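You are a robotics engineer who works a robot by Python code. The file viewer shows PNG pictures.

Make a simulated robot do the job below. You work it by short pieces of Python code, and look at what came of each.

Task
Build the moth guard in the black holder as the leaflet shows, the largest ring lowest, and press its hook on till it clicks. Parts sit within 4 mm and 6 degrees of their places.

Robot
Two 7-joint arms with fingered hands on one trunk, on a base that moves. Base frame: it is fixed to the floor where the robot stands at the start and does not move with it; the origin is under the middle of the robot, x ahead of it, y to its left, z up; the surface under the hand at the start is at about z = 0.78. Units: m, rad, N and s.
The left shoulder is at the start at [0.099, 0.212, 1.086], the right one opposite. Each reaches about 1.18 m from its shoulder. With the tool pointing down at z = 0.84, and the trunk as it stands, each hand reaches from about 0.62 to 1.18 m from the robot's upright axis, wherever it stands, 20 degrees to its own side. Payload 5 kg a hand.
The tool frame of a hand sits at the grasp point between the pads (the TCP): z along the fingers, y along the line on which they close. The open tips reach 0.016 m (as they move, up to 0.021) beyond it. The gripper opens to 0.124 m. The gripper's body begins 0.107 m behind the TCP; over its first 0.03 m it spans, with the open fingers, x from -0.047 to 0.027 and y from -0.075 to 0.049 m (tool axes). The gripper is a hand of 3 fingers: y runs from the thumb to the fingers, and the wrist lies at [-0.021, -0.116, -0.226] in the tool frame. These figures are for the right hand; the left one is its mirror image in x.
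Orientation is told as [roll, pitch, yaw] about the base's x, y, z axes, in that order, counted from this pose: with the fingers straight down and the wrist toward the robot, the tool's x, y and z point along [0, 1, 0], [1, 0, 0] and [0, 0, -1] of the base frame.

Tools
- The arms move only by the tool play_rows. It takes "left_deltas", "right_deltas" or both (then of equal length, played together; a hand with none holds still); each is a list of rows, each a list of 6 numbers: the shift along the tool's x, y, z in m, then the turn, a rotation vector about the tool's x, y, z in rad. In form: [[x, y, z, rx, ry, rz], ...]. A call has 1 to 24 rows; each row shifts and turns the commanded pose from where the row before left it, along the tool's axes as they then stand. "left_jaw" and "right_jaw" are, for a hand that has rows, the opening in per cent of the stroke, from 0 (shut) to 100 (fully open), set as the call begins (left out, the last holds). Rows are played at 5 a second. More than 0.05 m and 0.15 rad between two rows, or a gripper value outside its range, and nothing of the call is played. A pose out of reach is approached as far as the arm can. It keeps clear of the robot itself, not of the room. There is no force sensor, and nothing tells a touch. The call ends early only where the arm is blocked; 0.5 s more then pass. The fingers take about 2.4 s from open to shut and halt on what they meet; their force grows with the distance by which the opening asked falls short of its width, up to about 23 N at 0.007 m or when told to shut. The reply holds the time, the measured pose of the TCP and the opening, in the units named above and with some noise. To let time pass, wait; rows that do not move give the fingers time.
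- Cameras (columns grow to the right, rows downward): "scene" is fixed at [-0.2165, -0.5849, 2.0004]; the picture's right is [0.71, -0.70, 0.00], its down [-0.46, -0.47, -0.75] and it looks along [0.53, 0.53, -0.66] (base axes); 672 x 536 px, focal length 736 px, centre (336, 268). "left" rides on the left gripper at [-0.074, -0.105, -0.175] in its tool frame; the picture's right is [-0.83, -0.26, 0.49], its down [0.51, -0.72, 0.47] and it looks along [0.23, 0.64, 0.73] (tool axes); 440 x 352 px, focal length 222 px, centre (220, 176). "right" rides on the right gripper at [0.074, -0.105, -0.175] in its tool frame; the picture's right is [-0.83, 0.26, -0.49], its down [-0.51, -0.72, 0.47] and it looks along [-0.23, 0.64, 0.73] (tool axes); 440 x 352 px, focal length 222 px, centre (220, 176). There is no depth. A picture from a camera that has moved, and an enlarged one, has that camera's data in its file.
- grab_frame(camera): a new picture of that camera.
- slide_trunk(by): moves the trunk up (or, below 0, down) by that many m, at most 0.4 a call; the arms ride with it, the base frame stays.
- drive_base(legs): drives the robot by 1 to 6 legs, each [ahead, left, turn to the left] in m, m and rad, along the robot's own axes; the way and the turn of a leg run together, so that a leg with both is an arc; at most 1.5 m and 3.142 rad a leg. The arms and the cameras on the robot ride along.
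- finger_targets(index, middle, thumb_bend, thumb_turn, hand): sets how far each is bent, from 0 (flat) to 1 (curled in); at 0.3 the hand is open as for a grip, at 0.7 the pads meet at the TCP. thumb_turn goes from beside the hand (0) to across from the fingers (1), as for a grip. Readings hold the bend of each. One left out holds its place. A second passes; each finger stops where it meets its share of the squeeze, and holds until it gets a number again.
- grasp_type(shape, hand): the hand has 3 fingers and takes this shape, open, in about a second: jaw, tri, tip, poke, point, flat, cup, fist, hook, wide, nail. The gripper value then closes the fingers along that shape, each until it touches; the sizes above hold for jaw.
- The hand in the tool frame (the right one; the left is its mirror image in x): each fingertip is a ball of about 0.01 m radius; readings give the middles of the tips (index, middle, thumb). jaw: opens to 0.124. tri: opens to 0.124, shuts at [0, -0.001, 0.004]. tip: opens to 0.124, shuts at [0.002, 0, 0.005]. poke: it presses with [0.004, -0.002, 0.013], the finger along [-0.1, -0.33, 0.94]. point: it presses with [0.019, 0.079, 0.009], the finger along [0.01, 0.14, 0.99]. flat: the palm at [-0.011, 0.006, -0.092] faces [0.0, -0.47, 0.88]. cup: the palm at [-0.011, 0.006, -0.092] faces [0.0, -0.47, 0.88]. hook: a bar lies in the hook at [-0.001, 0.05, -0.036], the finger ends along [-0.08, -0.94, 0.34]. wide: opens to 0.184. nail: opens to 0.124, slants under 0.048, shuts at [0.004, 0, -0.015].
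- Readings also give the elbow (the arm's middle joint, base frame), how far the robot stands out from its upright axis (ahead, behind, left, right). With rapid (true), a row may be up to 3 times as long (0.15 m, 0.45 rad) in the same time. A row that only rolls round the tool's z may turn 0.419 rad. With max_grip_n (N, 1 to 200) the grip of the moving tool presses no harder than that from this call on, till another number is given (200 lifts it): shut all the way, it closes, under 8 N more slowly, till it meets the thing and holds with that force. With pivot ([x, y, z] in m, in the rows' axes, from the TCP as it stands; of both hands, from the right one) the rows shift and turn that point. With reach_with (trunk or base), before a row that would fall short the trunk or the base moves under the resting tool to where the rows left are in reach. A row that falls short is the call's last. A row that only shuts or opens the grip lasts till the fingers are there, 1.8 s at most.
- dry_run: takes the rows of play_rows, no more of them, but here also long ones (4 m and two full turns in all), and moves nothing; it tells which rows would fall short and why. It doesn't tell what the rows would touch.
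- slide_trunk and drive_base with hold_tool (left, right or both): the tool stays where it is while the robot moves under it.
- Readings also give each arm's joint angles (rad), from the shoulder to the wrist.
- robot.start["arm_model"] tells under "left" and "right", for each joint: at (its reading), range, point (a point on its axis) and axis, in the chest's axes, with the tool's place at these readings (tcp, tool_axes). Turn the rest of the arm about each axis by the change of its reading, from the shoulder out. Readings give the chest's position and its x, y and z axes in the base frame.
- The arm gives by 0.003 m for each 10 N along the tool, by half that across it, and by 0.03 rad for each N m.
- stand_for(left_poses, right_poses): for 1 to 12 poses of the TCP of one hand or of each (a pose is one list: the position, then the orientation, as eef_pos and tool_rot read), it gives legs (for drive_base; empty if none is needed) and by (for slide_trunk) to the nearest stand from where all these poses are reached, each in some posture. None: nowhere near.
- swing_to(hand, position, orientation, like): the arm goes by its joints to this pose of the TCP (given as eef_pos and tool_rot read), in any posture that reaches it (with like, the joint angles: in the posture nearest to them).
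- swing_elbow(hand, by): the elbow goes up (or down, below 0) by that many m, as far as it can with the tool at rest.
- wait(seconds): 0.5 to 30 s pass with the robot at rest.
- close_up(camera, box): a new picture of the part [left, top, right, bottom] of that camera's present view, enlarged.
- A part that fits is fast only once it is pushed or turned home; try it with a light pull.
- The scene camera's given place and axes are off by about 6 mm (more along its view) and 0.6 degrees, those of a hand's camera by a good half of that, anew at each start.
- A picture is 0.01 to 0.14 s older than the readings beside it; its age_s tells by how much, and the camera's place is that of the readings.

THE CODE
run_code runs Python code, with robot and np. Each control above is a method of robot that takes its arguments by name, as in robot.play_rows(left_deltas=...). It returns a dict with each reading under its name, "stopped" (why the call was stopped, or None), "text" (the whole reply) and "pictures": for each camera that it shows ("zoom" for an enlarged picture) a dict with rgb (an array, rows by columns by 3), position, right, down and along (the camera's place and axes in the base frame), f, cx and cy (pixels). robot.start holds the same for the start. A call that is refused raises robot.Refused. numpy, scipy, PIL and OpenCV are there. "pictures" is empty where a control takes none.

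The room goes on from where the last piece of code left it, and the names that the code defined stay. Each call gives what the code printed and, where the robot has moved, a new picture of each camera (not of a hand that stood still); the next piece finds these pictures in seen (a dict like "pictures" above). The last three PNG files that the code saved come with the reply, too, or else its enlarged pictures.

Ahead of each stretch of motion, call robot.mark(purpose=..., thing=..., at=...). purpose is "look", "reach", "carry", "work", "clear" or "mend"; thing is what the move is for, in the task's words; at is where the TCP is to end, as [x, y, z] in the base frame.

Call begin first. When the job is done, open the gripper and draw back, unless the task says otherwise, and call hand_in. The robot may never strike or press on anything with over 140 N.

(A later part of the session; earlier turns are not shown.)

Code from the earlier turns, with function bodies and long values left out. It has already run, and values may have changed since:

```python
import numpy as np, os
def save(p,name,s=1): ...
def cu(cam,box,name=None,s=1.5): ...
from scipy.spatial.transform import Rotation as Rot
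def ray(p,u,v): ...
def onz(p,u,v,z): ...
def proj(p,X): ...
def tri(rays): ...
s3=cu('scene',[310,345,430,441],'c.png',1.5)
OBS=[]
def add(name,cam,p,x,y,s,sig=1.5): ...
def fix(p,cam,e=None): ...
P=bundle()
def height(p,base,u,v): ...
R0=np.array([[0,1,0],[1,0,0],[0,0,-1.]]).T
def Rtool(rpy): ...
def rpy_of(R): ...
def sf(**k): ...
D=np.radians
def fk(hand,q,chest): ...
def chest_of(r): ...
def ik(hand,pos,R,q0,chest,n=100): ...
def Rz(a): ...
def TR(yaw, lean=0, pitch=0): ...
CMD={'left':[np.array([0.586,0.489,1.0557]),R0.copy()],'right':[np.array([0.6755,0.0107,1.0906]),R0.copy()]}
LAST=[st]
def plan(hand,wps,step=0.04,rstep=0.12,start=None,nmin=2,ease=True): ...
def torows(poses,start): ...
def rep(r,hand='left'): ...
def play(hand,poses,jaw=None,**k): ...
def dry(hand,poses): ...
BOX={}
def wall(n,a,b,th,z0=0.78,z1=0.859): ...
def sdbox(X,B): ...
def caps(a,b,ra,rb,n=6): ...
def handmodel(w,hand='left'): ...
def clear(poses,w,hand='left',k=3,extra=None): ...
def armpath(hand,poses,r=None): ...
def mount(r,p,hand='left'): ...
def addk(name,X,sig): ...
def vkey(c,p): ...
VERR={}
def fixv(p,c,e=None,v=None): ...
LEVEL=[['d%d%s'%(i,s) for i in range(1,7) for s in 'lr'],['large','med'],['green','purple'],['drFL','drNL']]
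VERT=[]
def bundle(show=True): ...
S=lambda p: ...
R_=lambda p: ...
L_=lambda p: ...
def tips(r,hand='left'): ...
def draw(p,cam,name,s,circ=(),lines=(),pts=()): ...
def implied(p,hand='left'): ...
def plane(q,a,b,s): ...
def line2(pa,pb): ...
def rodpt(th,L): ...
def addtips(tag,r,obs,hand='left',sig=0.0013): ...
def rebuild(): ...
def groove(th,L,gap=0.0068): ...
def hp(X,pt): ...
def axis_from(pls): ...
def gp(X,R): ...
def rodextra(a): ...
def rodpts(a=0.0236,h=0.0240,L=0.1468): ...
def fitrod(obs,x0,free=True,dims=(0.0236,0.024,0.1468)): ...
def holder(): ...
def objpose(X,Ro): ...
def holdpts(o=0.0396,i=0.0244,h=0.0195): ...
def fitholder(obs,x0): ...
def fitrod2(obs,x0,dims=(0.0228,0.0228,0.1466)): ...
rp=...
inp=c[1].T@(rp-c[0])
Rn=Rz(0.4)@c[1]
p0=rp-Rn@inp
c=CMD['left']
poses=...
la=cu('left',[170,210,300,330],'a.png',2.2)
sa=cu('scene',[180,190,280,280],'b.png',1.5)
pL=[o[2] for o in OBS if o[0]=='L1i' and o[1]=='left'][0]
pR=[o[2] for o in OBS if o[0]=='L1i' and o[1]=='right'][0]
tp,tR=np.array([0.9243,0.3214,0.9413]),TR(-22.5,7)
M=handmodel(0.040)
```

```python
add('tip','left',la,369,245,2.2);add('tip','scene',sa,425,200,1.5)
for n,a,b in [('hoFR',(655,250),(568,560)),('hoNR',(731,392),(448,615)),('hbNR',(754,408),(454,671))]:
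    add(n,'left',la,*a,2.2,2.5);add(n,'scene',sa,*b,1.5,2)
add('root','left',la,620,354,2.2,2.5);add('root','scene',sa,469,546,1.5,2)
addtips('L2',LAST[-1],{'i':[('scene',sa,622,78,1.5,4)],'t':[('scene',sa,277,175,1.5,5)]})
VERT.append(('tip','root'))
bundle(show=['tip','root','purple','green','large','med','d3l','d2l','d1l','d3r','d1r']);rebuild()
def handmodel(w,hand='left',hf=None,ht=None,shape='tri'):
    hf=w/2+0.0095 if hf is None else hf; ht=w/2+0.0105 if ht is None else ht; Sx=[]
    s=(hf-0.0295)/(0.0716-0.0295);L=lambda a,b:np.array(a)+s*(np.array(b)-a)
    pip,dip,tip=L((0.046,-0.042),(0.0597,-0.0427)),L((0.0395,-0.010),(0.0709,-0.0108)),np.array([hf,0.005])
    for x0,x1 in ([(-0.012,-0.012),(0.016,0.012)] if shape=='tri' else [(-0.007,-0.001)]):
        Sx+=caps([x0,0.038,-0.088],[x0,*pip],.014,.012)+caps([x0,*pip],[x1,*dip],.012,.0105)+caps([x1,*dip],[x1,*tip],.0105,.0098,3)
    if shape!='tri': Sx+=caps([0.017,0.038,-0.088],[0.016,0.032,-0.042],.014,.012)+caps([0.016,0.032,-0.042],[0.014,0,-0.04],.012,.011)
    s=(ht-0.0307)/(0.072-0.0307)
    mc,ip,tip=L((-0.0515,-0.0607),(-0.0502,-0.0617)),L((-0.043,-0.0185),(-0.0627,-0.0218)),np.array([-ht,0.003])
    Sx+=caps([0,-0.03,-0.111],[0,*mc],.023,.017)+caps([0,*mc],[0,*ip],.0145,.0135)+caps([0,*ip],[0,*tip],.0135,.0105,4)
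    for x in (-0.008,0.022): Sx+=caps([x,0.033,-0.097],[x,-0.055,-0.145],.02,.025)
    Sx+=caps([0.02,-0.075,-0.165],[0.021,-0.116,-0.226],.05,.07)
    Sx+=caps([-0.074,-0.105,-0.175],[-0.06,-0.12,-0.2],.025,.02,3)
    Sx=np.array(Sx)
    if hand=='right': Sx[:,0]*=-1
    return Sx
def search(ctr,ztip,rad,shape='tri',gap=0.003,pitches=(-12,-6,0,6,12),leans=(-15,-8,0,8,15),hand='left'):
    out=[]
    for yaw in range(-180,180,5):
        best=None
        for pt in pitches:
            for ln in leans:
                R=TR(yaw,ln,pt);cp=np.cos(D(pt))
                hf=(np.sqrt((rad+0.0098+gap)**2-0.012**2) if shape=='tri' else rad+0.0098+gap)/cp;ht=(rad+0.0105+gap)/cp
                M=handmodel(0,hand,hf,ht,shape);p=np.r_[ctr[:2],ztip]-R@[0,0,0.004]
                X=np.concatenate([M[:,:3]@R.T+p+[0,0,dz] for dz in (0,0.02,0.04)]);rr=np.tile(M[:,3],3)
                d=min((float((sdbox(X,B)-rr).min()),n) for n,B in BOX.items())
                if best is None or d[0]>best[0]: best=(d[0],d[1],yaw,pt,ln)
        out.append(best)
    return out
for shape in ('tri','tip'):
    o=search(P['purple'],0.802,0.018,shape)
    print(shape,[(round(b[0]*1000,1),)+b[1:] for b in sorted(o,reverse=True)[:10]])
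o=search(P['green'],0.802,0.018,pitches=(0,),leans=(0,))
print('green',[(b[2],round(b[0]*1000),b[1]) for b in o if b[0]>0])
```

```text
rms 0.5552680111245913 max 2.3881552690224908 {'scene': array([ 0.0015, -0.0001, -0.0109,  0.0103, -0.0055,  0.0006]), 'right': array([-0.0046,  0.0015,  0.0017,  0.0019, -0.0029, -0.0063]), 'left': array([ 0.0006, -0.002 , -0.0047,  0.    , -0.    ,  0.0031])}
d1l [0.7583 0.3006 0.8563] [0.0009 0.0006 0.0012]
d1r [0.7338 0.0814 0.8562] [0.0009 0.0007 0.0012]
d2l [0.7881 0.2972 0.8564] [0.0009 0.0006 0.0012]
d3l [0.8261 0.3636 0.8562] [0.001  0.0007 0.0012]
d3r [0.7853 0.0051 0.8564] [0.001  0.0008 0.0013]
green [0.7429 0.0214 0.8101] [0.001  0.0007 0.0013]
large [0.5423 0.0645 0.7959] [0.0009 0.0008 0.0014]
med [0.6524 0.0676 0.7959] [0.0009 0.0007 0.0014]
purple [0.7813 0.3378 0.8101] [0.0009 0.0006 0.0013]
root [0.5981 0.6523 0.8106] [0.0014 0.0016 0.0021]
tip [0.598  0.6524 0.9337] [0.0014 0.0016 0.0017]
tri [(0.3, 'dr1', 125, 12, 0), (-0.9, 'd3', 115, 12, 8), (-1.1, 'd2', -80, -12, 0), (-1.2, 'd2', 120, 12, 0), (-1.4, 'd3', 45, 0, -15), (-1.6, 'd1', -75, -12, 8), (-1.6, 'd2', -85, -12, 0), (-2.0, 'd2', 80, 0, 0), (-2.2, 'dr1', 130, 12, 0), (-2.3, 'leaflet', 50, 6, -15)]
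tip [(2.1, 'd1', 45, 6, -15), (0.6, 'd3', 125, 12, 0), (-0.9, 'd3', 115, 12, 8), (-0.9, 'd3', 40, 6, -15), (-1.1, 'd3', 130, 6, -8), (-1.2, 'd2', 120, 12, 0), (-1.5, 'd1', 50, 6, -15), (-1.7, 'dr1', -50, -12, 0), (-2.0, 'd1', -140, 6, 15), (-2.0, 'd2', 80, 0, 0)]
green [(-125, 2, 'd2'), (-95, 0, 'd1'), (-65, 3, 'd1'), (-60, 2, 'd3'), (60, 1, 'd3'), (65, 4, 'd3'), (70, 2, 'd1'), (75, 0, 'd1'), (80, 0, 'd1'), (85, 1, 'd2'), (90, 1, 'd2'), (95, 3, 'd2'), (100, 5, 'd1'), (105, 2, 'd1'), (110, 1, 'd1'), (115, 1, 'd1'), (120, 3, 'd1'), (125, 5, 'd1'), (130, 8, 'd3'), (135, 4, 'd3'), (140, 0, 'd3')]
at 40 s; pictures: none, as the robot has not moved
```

```python
from scipy.optimize import minimize
add_=None
def gclear(ctr,x,shape,gap=0.0025,rad=0.018,zhi=0.8055,hand='left',detail=False):
    yaw,pt,ln,ox=x[:4]; R=TR(yaw,ln,pt);cp=np.cos(D(pt))
    hf=(np.sqrt((rad+0.0098+gap)**2-(0.012*np.cos(D(ln))-abs(ox))**2) if shape=='tri' else rad+0.0098+gap)/cp;ht=(rad+0.0105+gap)/cp
    M=handmodel(0,hand,hf,ht,shape)
    T=np.array(([[-.012,hf,.005],[.012,hf,.005]] if shape=='tri' else [[0,hf,.005]])+[[0,-ht,.003]])
    zz=(T-[0,0,0.004])@R[2]; z=zhi-zz.max()
    p=np.r_[ctr[:2],z]-R@[ox,0,0.004]
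    X=np.concatenate([M[:,:3]@R.T+p+[0,0,dz] for dz in (0,0.015,0.03,0.045)]);rr=np.tile(M[:,3],4)
    ds={n:float((sdbox(X,B)-rr).min()) for n,B in BOX.items()}
    ds['table']=z+zz.min()-0.0105-0.781+0.003
    if detail: return p,R,hf,ht,sorted([(round(v*1000,1),k) for k,v in ds.items()])[:4]
    return min(ds.values())
def opt(ctr,shape,starts,mp=14,ml=20):
    for y in starts:
        best=None
        for p0,l0 in ((0,0),(8,-8),(-8,8)):
            f=lambda x:-1000*gclear(ctr,[x[0],np.clip(x[1],-mp,mp),np.clip(x[2],-ml,ml),0],shape)+0.02*abs(x[1])+0.02*abs(x[2])
            s=minimize(f,[y,p0,l0],method='Nelder-Mead',options=dict(initial_simplex=np.array([y,p0,l0])+np.r_[np.zeros((1,3)),np.eye(3)*5],xatol=.3,fatol=.05))
            if best is None or s.fun<best.fun: best=s
        print(shape,best.x.round(1),gclear(ctr,np.r_[best.x[0],np.clip(best.x[1],-mp,mp),np.clip(best.x[2],-ml,ml),0],shape,detail=True)[4])
for shape in ('tri','tip'): opt(P['purple'],shape,(45,80,125,-50,-80,-135))
for dxy in ((-0.008,0.008),(-0.005,0.018),(-0.012,0.015)):
    print(dxy); opt(P['purple']+np.r_[dxy,0],'tri',(45,-50,-80,-135),mp=5,ml=5)
print('green');opt(P['green'],'tri',(-65,-125,65),mp=8,ml=12)
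```

```text
tri [ 47.4   1.1 -17.9] [(0.1, 'd3'), (0.2, 'd1'), (0.3, 'dr1'), (0.3, 'leaflet')]
tri [79.2 12.2 -0.8] [(-1.1, 'd1'), (-1.1, 'd2'), (-1.0, 'leaflet'), (np.float64(2.2), 'table')]
tri [122.6  12.6   1. ] [(1.4, 'd2'), (1.4, 'd3'), (1.5, 'dr1'), (np.float64(1.7), 'table')]
tri [-49.4 -14.2   2.9] [(-5.9, 'd2'), (-5.9, 'd3'), (-5.5, 'dr1'), (np.float64(3.7), 'table')]
tri [-79.7 -14.2   1.8] [(1.3, 'd1'), (1.3, 'd2'), (1.5, 'leaflet'), (np.float64(3.9), 'table')]
tri [-149.3   13.6   -0.6] [(-3.9, 'd1'), (-3.9, 'dr1'), (-3.8, 'd3'), (0.5, 'leaflet')]
tip [ 43.8   4.8 -16. ] [(3.1, 'd1'), (3.1, 'd3'), (3.2, 'dr1'), (3.6, 'leaflet')]
tip [78.9 12.2 -0.7] [(-1.1, 'd1'), (-1.1, 'd2'), (-1.0, 'leaflet'), (np.float64(1.8), 'table')]
tip [124.   12.5   0.1] [(1.4, 'd2'), (1.4, 'd3'), (np.float64(1.4), 'table'), (3.2, 'dr1')]
tip [-53.3 -14.4  -2.1] [(0.7, 'd3'), (0.8, 'd2'), (1.0, 'dr1'), (np.float64(3.7), 'table')]
tip [-53.2 -14.3  -2. ] [(0.8, 'd2'), (0.8, 'd3'), (0.8, 'dr1'), (np.float64(3.7), 'table')]
tip [-135.4    2.7   17.9] [(0.1, 'd1'), (0.1, 'dr1'), (0.2, 'leaflet'), (6.5, 'd3')]
(-0.008, 0.008)
tri [48.6 -3.4 -1.7] [(3.9, 'leaflet'), (4.0, 'd1'), (4.0, 'd3'), (4.1, 'dr1')]
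tri [-71.3  10.3   6.3] [(-1.0, 'd2'), (0.2, 'd1'), (4.1, 'd3'), (np.float64(8.8), 'table')]
tri [-78.6  -5.3  -5.2] [(1.5, 'd1'), (1.5, 'd2'), (4.2, 'd3'), (4.6, 'leaflet')]
tri [-107.1   -0.5    3.1] [(-0.3, 'd1'), (-0.3, 'leaflet'), (1.1, 'd2'), (np.float64(14.8), 'table')]
(-0.005, 0.018)
tri [42.6 -5.3  3.8] [(-1.1, 'd3'), (-1.1, 'leaflet'), (3.9, 'dr1'), (7.2, 'd1')]
tri [-68.3  -5.1  14.7] [(4.7, 'd3'), (4.7, 'leaflet'), (4.8, 'd2'), (6.2, 'dr1')]
tri [-68.3  -5.1   5.7] [(4.7, 'd3'), (4.7, 'leaflet'), (4.8, 'd2'), (6.2, 'dr1')]
tri [-77.4   7.4   1.6] [(1.7, 'd2'), (1.8, 'd1'), (1.8, 'leaflet'), (4.2, 'd3')]
(-0.012, 0.015)
tri [47.5 -5.   5.7] [(2.4, 'dr1'), (2.4, 'leaflet'), (4.8, 'd3'), (6.1, 'd1')]
tri [-71.2  -8.3  -4. ] [(5.6, 'd1'), (5.6, 'd2'), (5.8, 'd3'), (6.9, 'leaflet')]
tri [-72.   -6.3  -4.7] [(5.7, 'd1'), (5.7, 'd2'), (5.7, 'd3'), (6.2, 'leaflet')]
tri [-99.5   5.2   5. ] [(-0.1, 'd1'), (-0.1, 'leaflet'), (1.4, 'd2'), (np.float64(8.8), 'table')]
green
tri [-69.8   2.3  12.6] [(10.2, 'd3'), (np.float64(10.2), 'table'), (10.3, 'd1'), (28.7, 'd2')]
tri [-124.9    6.9    0.3] [(np.float64(7.8), 'table'), (7.9, 'd2'), (7.9, 'd3'), (25.0, 'd1')]
tri [82.9 -9.   8.1] [(8.6, 'd1'), (8.6, 'd2'), (8.6, 'd3'), (np.float64(9.1), 'table')]
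at 40 s; pictures: none, as the robot has not moved
```

```python
BOX['rod']=(np.r_[P['tip'][:2],0.858],np.eye(3),np.array([0.004,0.004,0.077]))
BOX['table']=(np.array([0.73,0.415,0.765]),Rz(-7).T,np.array([0.265,0.435,0.016]))
def chest_est(dz):
    th=0.631-1.2*dz; return np.array([0.083-0.9*dz,0,1.0985+dz]),Rot.from_euler('y',th).as_matrix()
def armclear(hand,q,ch):
    p,R,pts,ax=fk(hand,q,ch); e,w=pts[3],pts[5]
    M=np.array(caps(pts[1],e,.07,.065,6)+caps(e,e+(w-e)*.35,.075,.06,4)+caps(e+(w-e)*.45,e+(w-e)*.72,.085,.085,4)+caps(e+(w-e)*.8,w,.05,.055,3))
    return min((round(float((sdbox(M[:,:3],B)-M[:,3]).min()),3),n) for n,B in BOX.items())
def simpath(hand,poses,q,ch):
    worst=(9,'');me=0
    for p,R in poses:
        q,e=ik(hand,p,R,q,ch);me=max(me,e);worst=min(worst,armclear(hand,q,ch))
    return q,me,worst
TIP=P['tip']
def tour(dz,seq,verbose=True):
    ch=chest_est(dz);cur=(CMD['left'][0]+[0,0,dz],CMD['left'][1]);q,_=ik('left',*cur,LAST[-1]['left_joint angles'],ch)
    for n,pos,R,Rp in seq:
        pos=np.array(pos);up=np.r_[pos[:2],0.93]
        ps_=plan('left',[(up,R),(pos,R)],start=cur);q,e,w=simpath('left',ps_,q,ch);el=fk('left',q,ch)[2][3]
        print(dz,n,q.round(2),round(e,4),w,el.round(2))
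        cur=(np.r_[TIP[:2],0.98],Rp);ps_=plan('left',[(up,R),cur,(np.r_[TIP[:2],0.86],Rp),cur],start=(pos,R));q,e,w=simpath('left',ps_,q,ch)
        print('     place',q.round(2),round(e,4),w,fk('left',q,ch)[2][3].round(2))
seq=[('large',[0.542,0.065,0.80],TR(-30),TR(-30)),('purple',[0.781,0.338,0.805],TR(-80,2,-14),TR(-45)),('purple2',[0.781,0.338,0.805],TR(44,-16,5),TR(0,-16,5)),('med',[0.652,0.068,0.80],TR(-30),TR(-30)),('green',[0.743,0.021,0.805],TR(-70,10),TR(-45)),('small',[0.48,0.109,0.80],TR(-7),TR(-20)),('hook',[0.829,0.029,0.86],TR(28),TR(-6))]
for dz in (0.08,0.14): tour(dz,seq)
```

```text
0.08 large [-0.66  2.46  0.75  2.27  0.59 -0.75  1.56] 0.0002 (0.113, 'dr2') [0.4  0.49 1.29]
     place [ 0.46  1.67  0.04  1.55  2.04 -1.   -0.65] 0.0002 (0.127, 'dr2') [0.07 0.69 1.21]
0.08 purple [-0.98  2.27  1.04  1.14  2.83 -1.   -1.72] 0.0002 (0.049, 'leaflet') [0.36 0.56 1.17]
     place [-0.2   1.66  0.74  1.45  2.15 -1.17 -0.95] 0.0002 (0.056, 'leaflet') [0.09 0.69 1.2 ]
0.08 purple2 [-0.58  2.38  0.56  1.73  1.01 -0.73  2.15] 0.0002 (0.119, 'dr1') [0.37 0.53 1.3 ]
     place [ 0.19  1.56  0.41  1.55  1.85 -1.09 -0.01] 0.0002 (0.133, 'dr1') [0.06 0.69 1.17]
0.08 med [-0.67  2.52  0.77  2.    0.8  -0.57  1.35] 0.0002 (0.112, 'dr2') [0.41 0.47 1.29]
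     place [ 0.22  1.6   0.37  1.55  1.95 -1.07 -0.61] 0.0002 (0.125, 'dr2') [0.07 0.69 1.18]
0.08 green [-0.96  2.54  1.16  1.65  1.58 -0.54 -0.24] 0.0002 (0.117, 'dr1') [0.44 0.46 1.19]
     place [-0.69  1.64  1.28  1.45  2.09 -1.21 -0.93] 0.0002 (0.131, 'dr1') [0.09 0.69 1.18]
0.08 small [-1.09  2.22  1.19  2.47  0.55 -1.33  1.63] 0.0164 (0.139, 'dr3') [0.34 0.57 1.14]
     place [-0.81  1.55  1.43  1.62  1.79 -1.04 -0.37] 0.0166 (0.135, 'rod') [0.06 0.69 1.17]
0.08 hook [-1.12  2.54  1.51  1.7   0.82 -1.35  1.67] 0.0813 (0.156, 'dr2') [0.44 0.45 1.13]
     place [-0.99  1.53  1.61  1.71  1.59 -1.   -0.01] 0.0741 (0.136, 'rod') [0.04 0.69 1.17]
0.14 large [-0.85  2.51  0.75  2.09  0.53 -0.66  1.57] 0.0002 (0.113, 'dr2') [0.37 0.47 1.31]
     place [-0.23  2.45 -0.42  1.43  0.67  0.73  1.33] 0.0002 (0.127, 'dr2') [0.23 0.53 1.48]
0.14 purple [-1.08  2.54  0.68  0.8   0.17  1.11  1.15] 0.0002 (0.05, 'leaflet') [0.38 0.47 1.21]
     place [-0.2   2.09  0.03  1.31 -0.17  0.86  1.68] 0.0002 (0.057, 'leaflet') [0.15 0.63 1.4 ]
0.14 purple2 [-0.77  2.54  0.5   1.51  1.06 -0.58  2.19] 0.0842 (0.119, 'dr1') [0.37 0.47 1.33]
     place [-0.29  1.76  0.52  1.42  2.12 -0.82 -0.15] 0.0002 (0.133, 'dr1') [0.07 0.68 1.29]
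0.14 med [-0.94  2.53  0.88  1.81  0.83 -0.55  1.2 ] 0.0002 (0.112, 'dr2') [0.38 0.46 1.28]
     place [-0.43  1.74  0.71  1.43  2.13 -0.88 -0.74] 0.0002 (0.125, 'dr2') [0.07 0.68 1.27]
0.14 green [-1.12  2.54  1.18  1.53  1.64 -0.45 -0.39] 0.0349 (0.123, 'dr2') [0.39 0.46 1.21]
     place [-0.95  1.75  1.32  1.31  2.17 -1.1  -1.03] 0.0304 (0.135, 'dr2') [0.1  0.68 1.24]
0.14 small [-1.12  2.31  1.04  2.29  0.49 -1.17  1.69] 0.0002 (0.139, 'dr3') [0.32 0.55 1.21]
     place [-0.7   1.68  1.06  1.5   1.88 -0.87 -0.44] 0.0002 (0.135, 'rod') [0.06 0.68 1.25]
0.14 hook [-1.12  2.54  1.32  1.62  0.85 -1.12  1.73] 0.111 (0.187, 'dr2') [0.39 0.46 1.21]
     place [-0.98  1.64  1.39  1.59  1.6  -0.87 -0.03] 0.1083 (0.136, 'rod') [0.04 0.69 1.23]
at 40 s; pictures: none, as the robot has not moved
```

```python
def tour(dx,dy,dz,seq):
    c0=chest_est(dz);ch=(c0[0]+[dx,dy,0],c0[1]);cur=(CMD['left'][0]+[dx,dy,dz],CMD['left'][1]);q,_=ik('left',*cur,LAST[-1]['left_joint angles'],ch)
    print('==',dx,dy,dz)
    for n,pos,R,Rp in seq:
        pos=np.array(pos);up=np.r_[pos[:2],0.93]
        ps_=plan('left',[(up,R),(pos,R)],start=cur,step=.05);q,e,w=simpath('left',ps_,q,ch);el=fk('left',q,ch)[2][3]
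        s='%-8s %s %.3f %s %s'%(n,q.round(2),e,w,el.round(2))
        cur=(np.r_[TIP[:2],0.98],Rp);ps_=plan('left',[(up,R),cur,(np.r_[TIP[:2],0.86],Rp),cur],start=(pos,R),step=.05);q,e,w=simpath('left',ps_,q,ch)
        print(s,' | place',q.round(2),round(e,3),w,fk('left',q,ch)[2][3].round(2))
for dx,dy,dz in ((-0.06,-0.15,0),(-0.05,-0.22,0),(0,-0.2,0.08)): tour(dx,dy,dz,seq)
```

```text
== -0.06 -0.15 0
large    [-0.19  2.08  0.53  2.34  0.97 -0.6   0.99] 0.000 (0.113, 'dr2') [0.24 0.47 1.23]  | place [ 0.23  1.79  0.34  1.09  2.31 -1.23 -1.  ] 0.0 (0.127, 'dr2') [0.12 0.53 1.18]
purple   [-0.8   2.2   1.03  0.92  2.83 -1.31 -1.78] 0.000 (0.049, 'leaflet') [0.34 0.43 1.11]  | place [-0.19  1.8   0.83  0.93  2.31 -1.45 -1.26] 0.0 (0.057, 'leaflet') [0.15 0.52 1.16]
purple2  [-0.28  2.16  0.48  1.66  1.25 -0.68  1.69] 0.000 (0.119, 'dr1') [0.28 0.45 1.23]  | place [ 0.08  1.73  0.6   1.08  2.13 -1.26 -0.38] 0.0 (0.133, 'dr1') [0.11 0.53 1.15]
med      [-0.3   2.23  0.61  2.07  1.2  -0.48  0.8 ] 0.000 (0.112, 'dr2') [0.3  0.43 1.25]  | place [ 0.09  1.74  0.59  1.09  2.19 -1.28 -0.96] 0.0 (0.125, 'dr2') [0.12 0.53 1.16]
green    [-0.49  2.37  0.8   1.73  2.16 -0.47 -0.75] 0.000 (0.117, 'dr1') [0.38 0.38 1.22]  | place [-0.14  1.81  0.75  0.93  2.34 -1.44 -1.27] 0.0 (0.13, 'dr2') [0.15 0.52 1.17]
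small    [-0.23  1.86  0.61  2.48  0.86 -0.98  1.28] 0.022 (0.129, 'dr3') [0.18 0.51 1.17]  | place [ 0.15  1.67  0.62  1.18  2.01 -1.23 -0.72] 0.022 (0.135, 'rod') [0.1  0.54 1.13]
hook     [-0.59  2.54  1.06  1.64  1.17 -1.23  1.63] 0.000 (0.183, 'd3') [0.43 0.31 1.21]  | place [-0.23  1.59  1.11  1.3   1.75 -1.21 -0.38] 0.0 (0.136, 'rod') [0.08 0.54 1.1 ]
== -0.05 -0.22 0
large    [-0.02  1.89  0.37  2.32  1.14 -0.61  0.66] 0.000 (0.113, 'dr2') [0.17 0.44 1.2 ]  | place [-0.    1.88  0.4   0.79  2.53 -1.32 -1.23] 0.0 (0.127, 'dr2') [0.17 0.44 1.19]
purple   [-0.87  2.21  1.07  0.72  2.83 -1.47 -1.85] 0.000 (0.049, 'leaflet') [0.36 0.36 1.09]  | place [-0.4   1.93  0.89  0.54  2.45 -1.59 -1.48] 0.0 (0.056, 'leaflet') [0.23 0.43 1.17]
purple2  [-0.26  2.07  0.47  1.59  1.33 -0.66  1.49] 0.000 (0.119, 'dr1') [0.26 0.4  1.21]  | place [-0.14  1.82  0.68  0.77  2.31 -1.32 -0.6 ] 0.0 (0.133, 'dr1') [0.17 0.45 1.17]
med      [-0.26  2.06  0.59  2.05  1.35 -0.51  0.51] 0.000 (0.112, 'dr2') [0.26 0.4  1.22]  | place [-0.12  1.83  0.66  0.79  2.36 -1.36 -1.18] 0.0 (0.125, 'dr2') [0.17 0.45 1.17]
green    [-0.48  2.25  0.8   1.73  2.21 -0.54 -0.89] 0.000 (0.117, 'dr1') [0.35 0.35 1.21]  | place [-0.36  1.94  0.78  0.54  2.52 -1.58 -1.5 ] 0.0 (0.13, 'dr2') [0.23 0.43 1.17]
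small    [-0.06  1.54  0.52  2.48  0.93 -1.05  0.93] 0.011 (0.135, 'dr3') [0.07 0.47 1.07]  | place [ 0.01  1.76  0.63  0.92  2.2  -1.26 -0.94] 0.011 (0.135, 'rod') [0.14 0.46 1.16]
hook     [-0.38  2.54  0.73  1.68  1.28 -1.    1.65] 0.000 (0.183, 'd3') [0.41 0.24 1.28]  | place [ 0.11  1.67  0.67  1.07  1.92 -1.19 -0.59] 0.0 (0.136, 'rod') [0.11 0.47 1.13]
== 0 -0.2 0.08
large    [-0.45  2.    0.5   2.24  0.81 -0.51  0.95] 0.000 (0.113, 'dr2') [0.22 0.44 1.26]  | place [ 1.4   1.25 -0.28  0.88  1.57 -1.56 -1.04] 0.0 (0.127, 'dr2') [0.17 0.46 1.09]
purple   [ 1.59  0.72 -0.45  0.56  1.62 -1.73 -1.72] 0.000 (0.05, 'leaflet') [0.37 0.31 1.01]  | place [ 1.65  1.17 -0.4   0.66  1.51 -1.75 -1.35] 0.0 (0.056, 'leaflet') [0.22 0.45 1.11]
purple2  [ 1.18  0.99 -0.52  1.52  0.76 -1.22  1.11] 0.000 (0.058, 'dr3') [0.22 0.4  0.97]  | place [ 1.41  1.26 -0.31  0.85  1.54 -1.52 -0.48] 0.0 (0.068, 'dr3') [0.17 0.46 1.09]
med      [ 1.1   0.97 -0.6   1.97  1.01 -1.16  0.17] 0.000 (0.057, 'dr3') [0.21 0.39 0.94]  | place [ 1.42  1.26 -0.32  0.88  1.6  -1.55 -1.04] 0.0 (0.066, 'dr3') [0.17 0.46 1.1 ]
green    [ 1.31  0.75 -0.67  1.64  1.3  -1.25 -0.74] 0.000 (0.029, 'dr3') [0.3  0.32 0.93]  | place [ 1.65  1.17 -0.43  0.66  1.53 -1.74 -1.35] 0.0 (0.038, 'dr3') [0.22 0.45 1.11]
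small    [-0.17  2.54 -0.19  2.41  2.83  0.63 -0.48] 0.038 (0.136, 'dr3') [0.31 0.29 1.44]  | place [ 0.01  1.91  0.04  0.99  2.71 -0.98 -1.14] 0.039 (0.135, 'rod') [0.14 0.46 1.29]
hook     [-0.7   2.54  0.89  1.6   1.12 -1.04  1.68] 0.000 (0.183, 'd3') [0.42 0.26 1.28]  | place [-0.29  1.64  0.84  1.13  1.95 -1.04 -0.58] 0.0 (0.136, 'rod') [0.09 0.49 1.19]
at 40 s; pictures: none, as the robot has not moved
```

```python
robot.mark(purpose='reach',thing='largest ring',at=[0.542,0.065,0.80])
r=robot.drive_base(legs=[[-0.09,-0.15,0.0]]);LAST.append(r);print(r['text'])
```

```text
clock: 42.1
left_eef_pos: [0.4969, 0.4701, 0.9902]
left_tool_rot: [0.001, -0.001, -0.207]
left_gripper_width: 0.076
left_shape: tri
left_bend: [0.45, 0.45, 0.46, 1.0]
left_fingertips: [[-0.0124, 0.0477, 0.0051], [0.0125, 0.0478, 0.0061], [-0.0005, -0.0491, 0.0044]]
left_joint angles: [0.471, 1.281, 0.719, 1.873, 1.473, -1.524, -0.066]
left_elbow: [0.0186, 0.5248, 0.9674]
right_eef_pos: [0.5872, -0.1388, 1.0906]
right_tool_rot: [0.0, -0.001, 0.0]
right_gripper_width: 0.1238
right_shape: jaw
right_bend: [0.3, 0.3, 0.3, 0.97]
right_fingertips: [[0.01, 0.0714, 0.0042], [-0.0159, 0.0714, 0.005], [-0.0006, -0.073, 0.0022]]
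right_joint angles: [2.162, 0.443, -0.988, 2.012, 1.073, -2.009, 1.272]
right_elbow: [0.4568, -0.54, 1.0907]
trunk travel left (down, up): [-0.275, 0.288]
robot x, y, heading: [-0.0909, -0.1477, 0.007]
stands out: [0.772, 0.297, 0.772, 0.478]
chest position: [-0.0057, -0.1509, 1.0992]
chest axes: [[0.8077, 0.0003, -0.5896], [-0.0001, 1.0, 0.0004], [0.5896, -0.0003, 0.8077]]
at 42 s; pictures: scene, right, left
```

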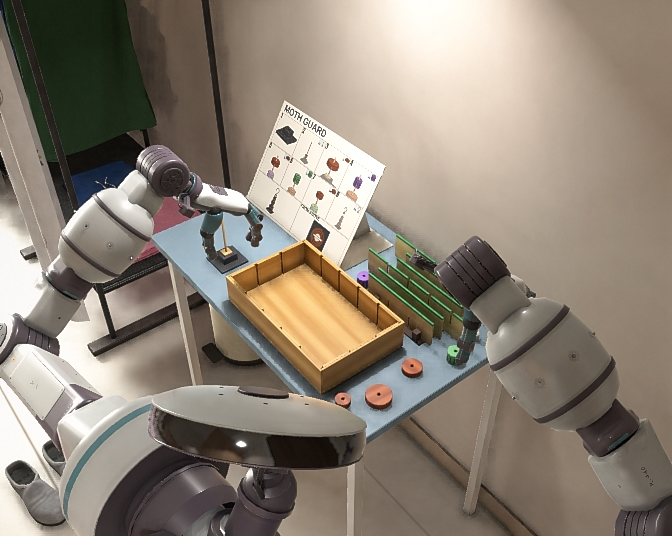

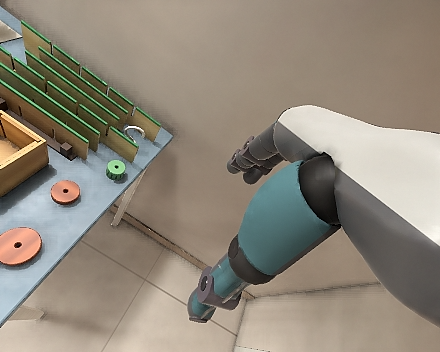

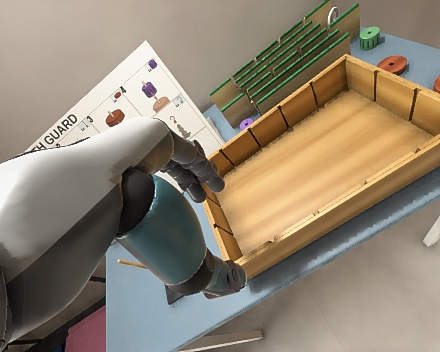

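```python
CMD['left']=[np.array([0.4964,0.4697,0.9903]),CMD['left'][1]]
CMD['right']=[np.array([0.5866,-0.1398,1.0906]),R0.copy()]
rb=cu('right',[0,150,140,275])
Rl=TR(-10,0,-1)
LG=P['large']
poses=plan('left',[(np.array([0.52,0.22,0.935]),TR(-11)),(np.array([0.539,0.09,0.895]),Rl),(np.r_[LG[:2],0.828],Rl)],step=0.042)
print(len(poses),clear(poses,0.076),simpath('left',poses,LAST[-1]['left_joint angles'],chest_of(LAST[-1])))
r=play('left',poses,jaw=62,max_grip_n=10)
la=cu('left',[165,170,325,310],'a.png',2.2)
sa=cu('scene',[325,345,435,425],'b.png',1.5)
save(rb,'c.png',2.2)
```

```text
14 [('table', (0.0327, 13, [0.0, -0.048, 0.003])), ('dr2', (0.042, 9, [0.012, 0.048, 0.005])), ('dr3', (0.0486, 9, [0.0, -0.048, 0.003]))] (array([-0.1652,  2.1779,  0.5581,  2.3514,  0.8714, -0.8079,  1.4606]), np.float64(0.00017358939918572834), (0.149, 'dr2'))
t 45.3 stop None pos [0.5426, 0.0653, 0.8268] cmd [0.5423 0.0645 0.828 ] rot err [-0.0025  0.001   0.0005] w 0.076
 tips [[-0.0124, 0.0477, 0.0051], [0.0125, 0.0478, 0.0061], [-0.0005, -0.0491, 0.0044]] bend [0.45, 0.45, 0.46, 1.0] 
 q [-0.169, 2.171, 0.569, 2.351, 0.878, -0.815, 1.45] elbow [0.2394, 0.4469, 1.2617] chest [-0.0063, -0.1504, 1.0976]
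at 45 s; pictures: scene, left, a.png, b.png, c.png
```

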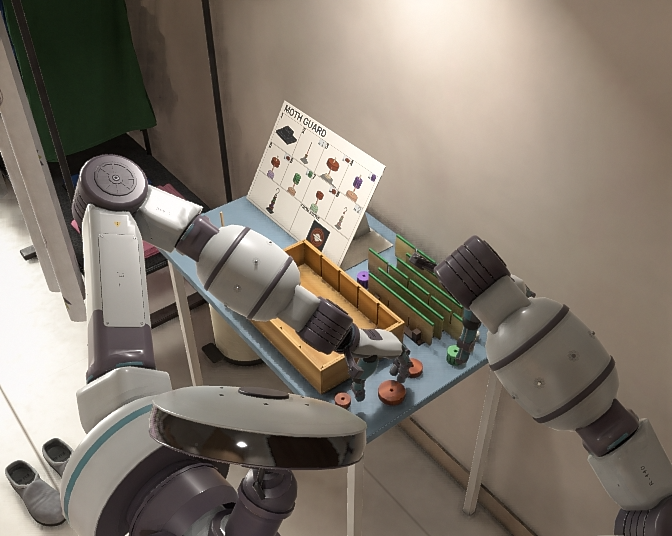

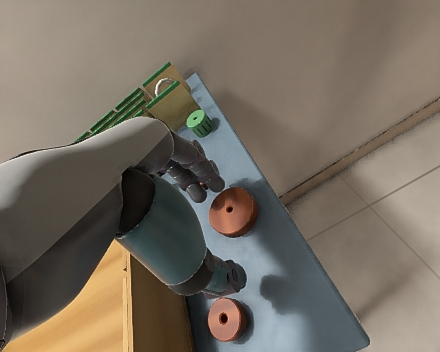

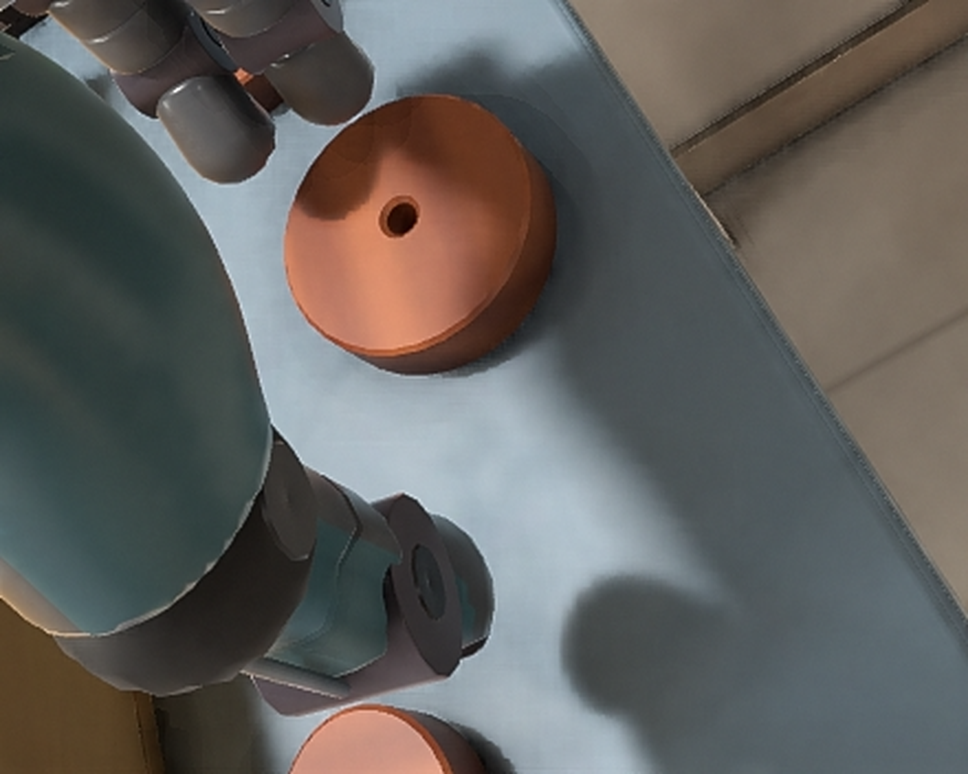

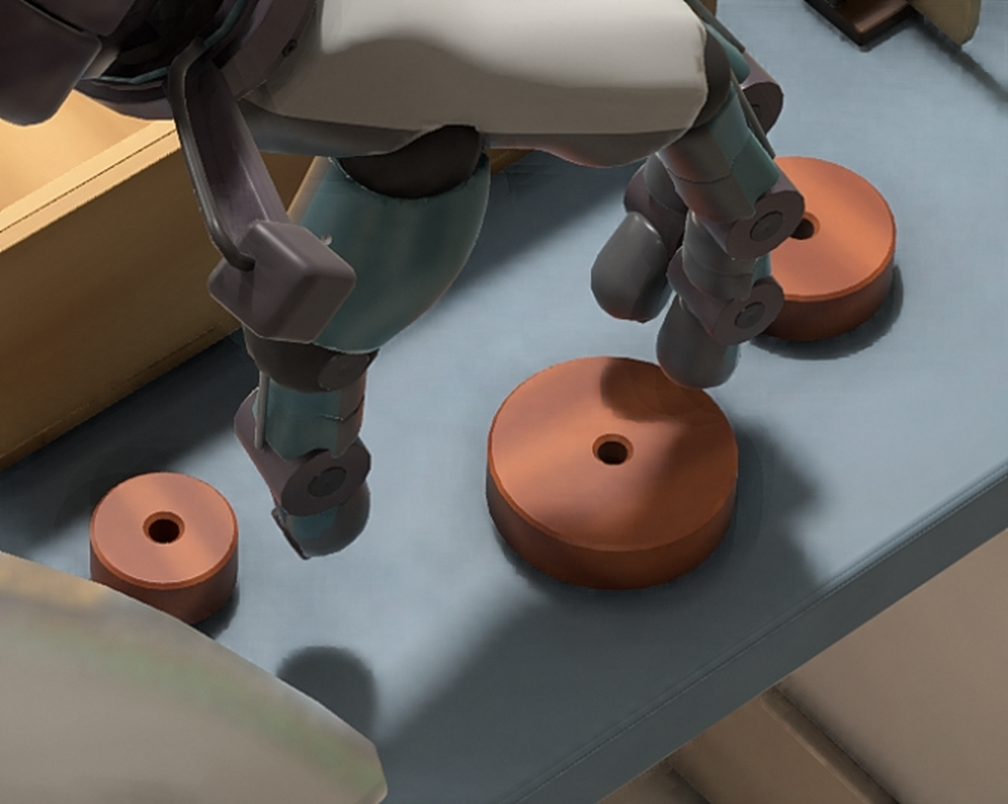

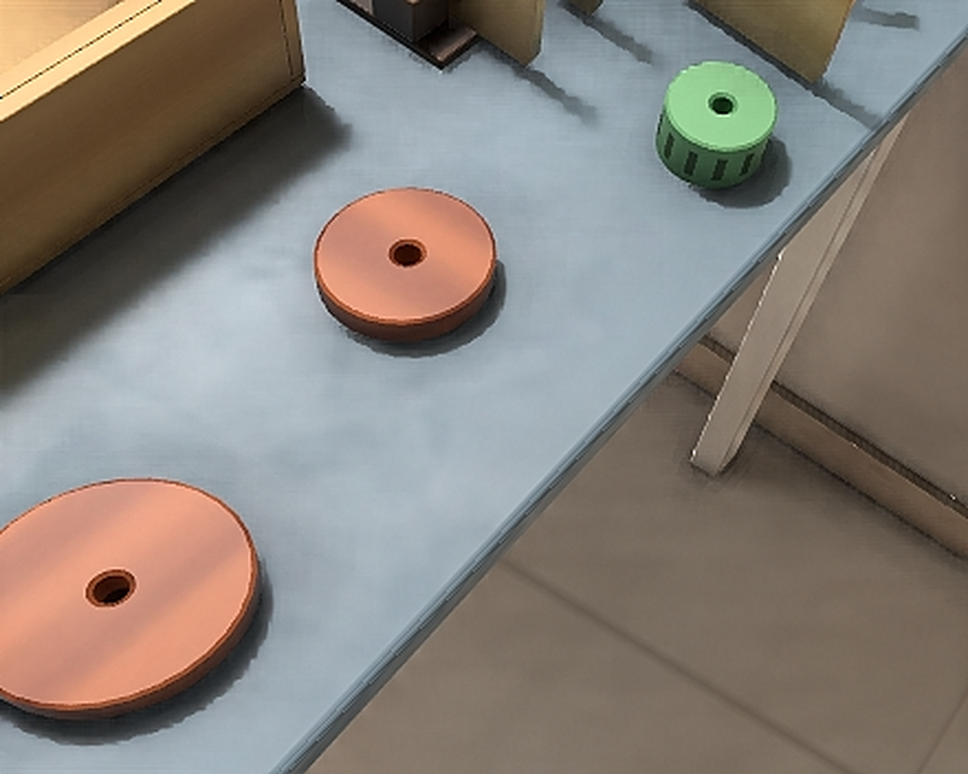

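```python
for n,xy in dict(large=(110,587),med=(407,252),green=(721,103)).items():
    print(n,proj(R_(rb),P[n])*2.2,xy); add(n,'right',rb,*xy,2.2)
lb=cu('left',[190,285,270,349],'a.png',2.2)
lc=cu('left',[140,55,230,145],'b.png',2.2)
rc=cu('right',[0,150,140,275],'c.png',2.2)
print('new large',tri([ray(L_(la),399/2.2,216/2.2),ray(S(sa),612/1.5,449/1.5)]),onz(S(sa),612/1.5,449/1.5,0.796))
print('small',onz(S(sa),163/1.5,527/1.5,0.796),onz(S(s3),276/1.5,449/1.5,0.796),'med',proj(S(sa),P['med'])*1.5)
```

```text
large [117.9879 579.8072] (110, 587)
med [412.5753 247.0856] (407, 252)
green [727.1943  98.8242] (721, 103)
new large (array([0.5701, 0.0531, 0.7946]), [0.0003, 0.0003]) [0.5696 0.0525 0.796 ]
small [0.4797 0.1091 0.796 ] [0.4797 0.1092 0.796 ] med [798.9788 224.818 ]
at 45 s; pictures: a.png, b.png, c.png
```

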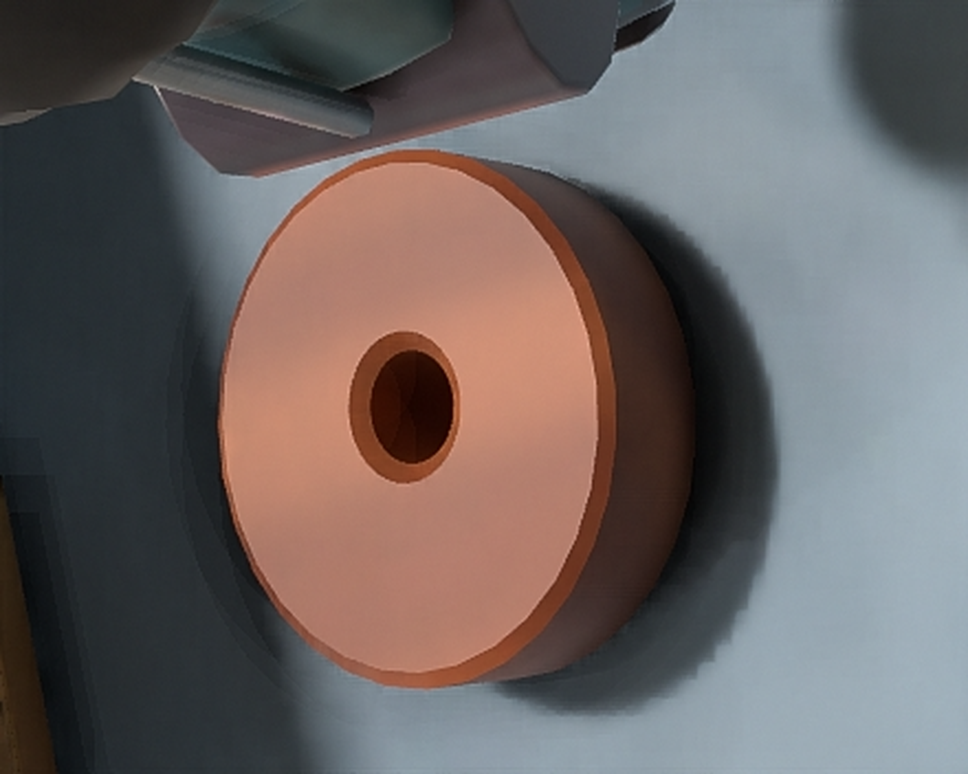

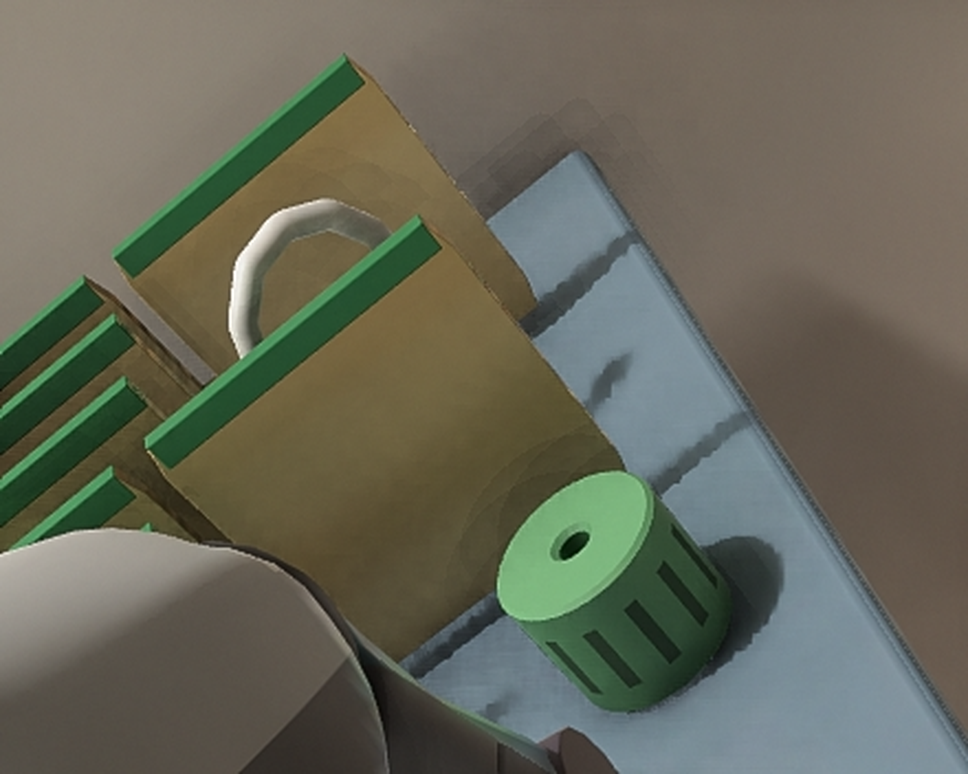

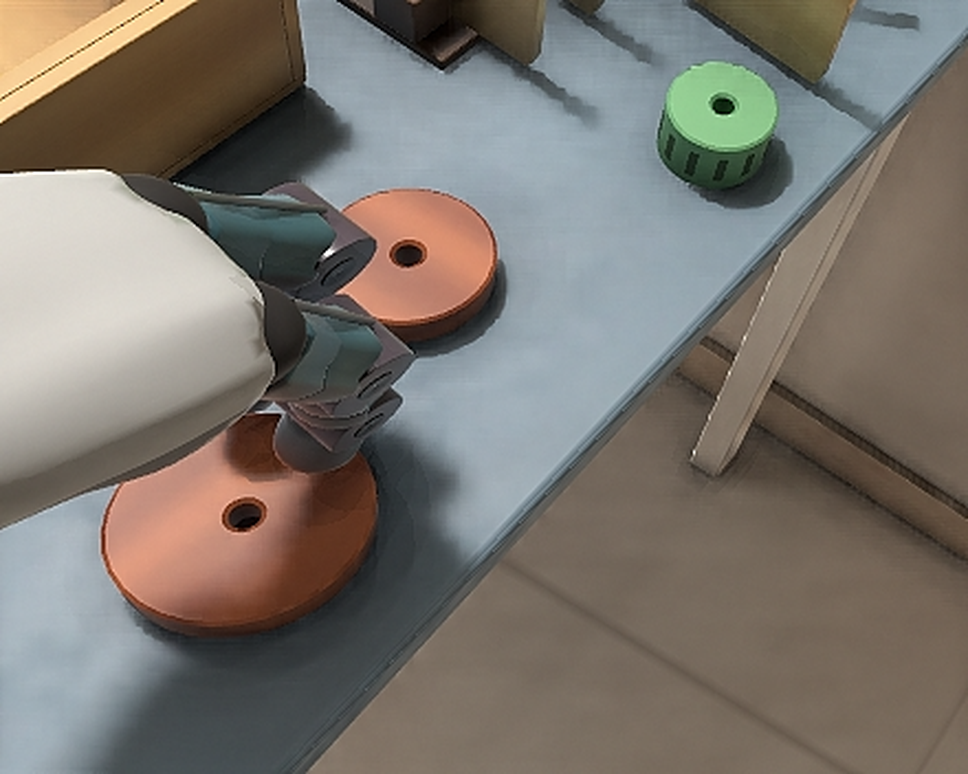

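```python
add('large2','left',la,399,216,2.2);add('large2','scene',sa,612,449,1.5);add('large2','right',rc,243,514,2.2)
add('small','left',lb,405,407,2.2);add('small','scene',sa,163,527,1.5)
add('green','left',lc,571,542,2.2);add('d3r','left',lc,418,216,2.2,2.5);add('d6r','left',lc,345,55,2.2,2.5)
LEVEL[1]=['large','med','large2','small']
addtips('L3',LAST[-1],{'i':[('scene',sa,697,350,1.5,4),('left',la,328,78,2.2,3)],'m':[('scene',sa,627,285,1.5,4),('left',la,228,140,2.2,3)],'t':[('scene',sa,332,522,1.5,5)]})
bundle(show=['tip','root','purple','green','large2','med','small','stand','d3r']);rebuild()
q=L_(lb);B=onz(q,615/2.2,420/2.2,P['small'][2]-0.001);print('small ring bottom',height(q,B,694/2.2,425/2.2),np.linalg.norm(B-P['small']))
print({k[1:4]:v for k,v in VERR.items()}.values())
```

```text
rms 0.5354344108089256 max 2.409071824277968 {'scene': array([ 0.0001, -0.0002, -0.0107,  0.0103, -0.0048,  0.0015]), 'right': array([-0.0044,  0.0011,  0.0021,  0.0018, -0.0019, -0.0055]), 'left': array([ 0.0005, -0.002 , -0.0046,  0.0004,  0.0007,  0.0043])}
d3r [0.7849 0.0052 0.8565] [0.0008 0.0006 0.001 ]
green [0.7425 0.0215 0.8101] [0.0008 0.0006 0.001 ]
large2 [0.5688 0.0526 0.7964] [0.0009 0.0006 0.0012]
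med [0.652  0.0676 0.7962] [0.0008 0.0006 0.0011]
purple [0.7812 0.3378 0.8101] [0.0008 0.0006 0.001 ]
root [0.5982 0.6521 0.811 ] [0.0013 0.0015 0.0019]
small [0.479  0.1092 0.7964] [0.0008 0.0007 0.0012]
stand [0.9475 0.3884 0.7826] [0.0011 0.0007 0.0013]
tip [0.5981 0.6523 0.934 ] [0.0013 0.0015 0.0016]
small ring bottom (np.float64(0.7815228871071431), [0.0001, 0.0001]) 0.016799330821707172
dict_values([array([-0.0008,  0.0015,  0.0001,  0.0002, -0.0008,  0.0014]), array([-0.0007, -0.0003, -0.0003,  0.0008,  0.0011, -0.0003]), array([-0.001 ,  0.0008, -0.0004,  0.0001,  0.0003,  0.0007]), array([-0.0004, -0.001 ,  0.0002, -0.0002, -0.0002, -0.0005]), array([-0.0008,  0.0005, -0.0006, -0.0002,  0.0007,  0.0008]), array([ 0.0007, -0.0003,  0.0002,  0.0005, -0.0001, -0.0001]), array([ 0.0004,  0.    , -0.0001,  0.0003,  0.0002, -0.0008]), array([ 0.001 , -0.0007,  0.    , -0.0007, -0.0009, -0.0004]), array([ 0.0004,  0.    ,  0.0004,  0.0002, -0.0004, -0.0005])])
at 45 s; pictures: none, as the robot has not moved
```

```python
LG=P['large2'];Rl=TR(-35,0,-1)
robot.mark(purpose='reach',thing='largest ring',at=[float(LG[0]),float(LG[1]),0.797])
ctr=LG-Rl@[0,0.0003,0]-[0.0002,0.0005,0]
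poses=plan('left',[(np.r_[ctr[:2]-[0.002,-0.001],0.820],TR(-33,0,-1)),(np.r_[ctr[:2],0.808],Rl),(np.r_[ctr[:2],0.7972],Rl)],step=0.011,rstep=0.13)
print(len(poses))
r=play('left',poses)
la=cu('left',[165,160,305,290],'a.png',2.2)
sa=cu('scene',[345,355,445,435],'b.png',1.5)
rc=cu('right',[0,185,100,265],'c.png',2.2)
```

```text
8
t 47.3 stop None pos [0.5702, 0.0518, 0.7967] cmd [0.5684 0.0523 0.7972] rot err [-0.0025 -0.003  -0.0019] w 0.0761
 tips [[-0.0124, 0.0477, 0.0051], [0.0125, 0.0478, 0.0061], [-0.0005, -0.0491, 0.0044]] bend [0.45, 0.45, 0.46, 1.0] 
 q [-0.18, 2.255, 0.456, 2.196, 1.031, -0.386, 0.951] elbow [0.2596, 0.4218, 1.2781] chest [-0.0061, -0.1506, 1.0975]
at 47 s; pictures: scene, left, a.png, b.png, c.png
```

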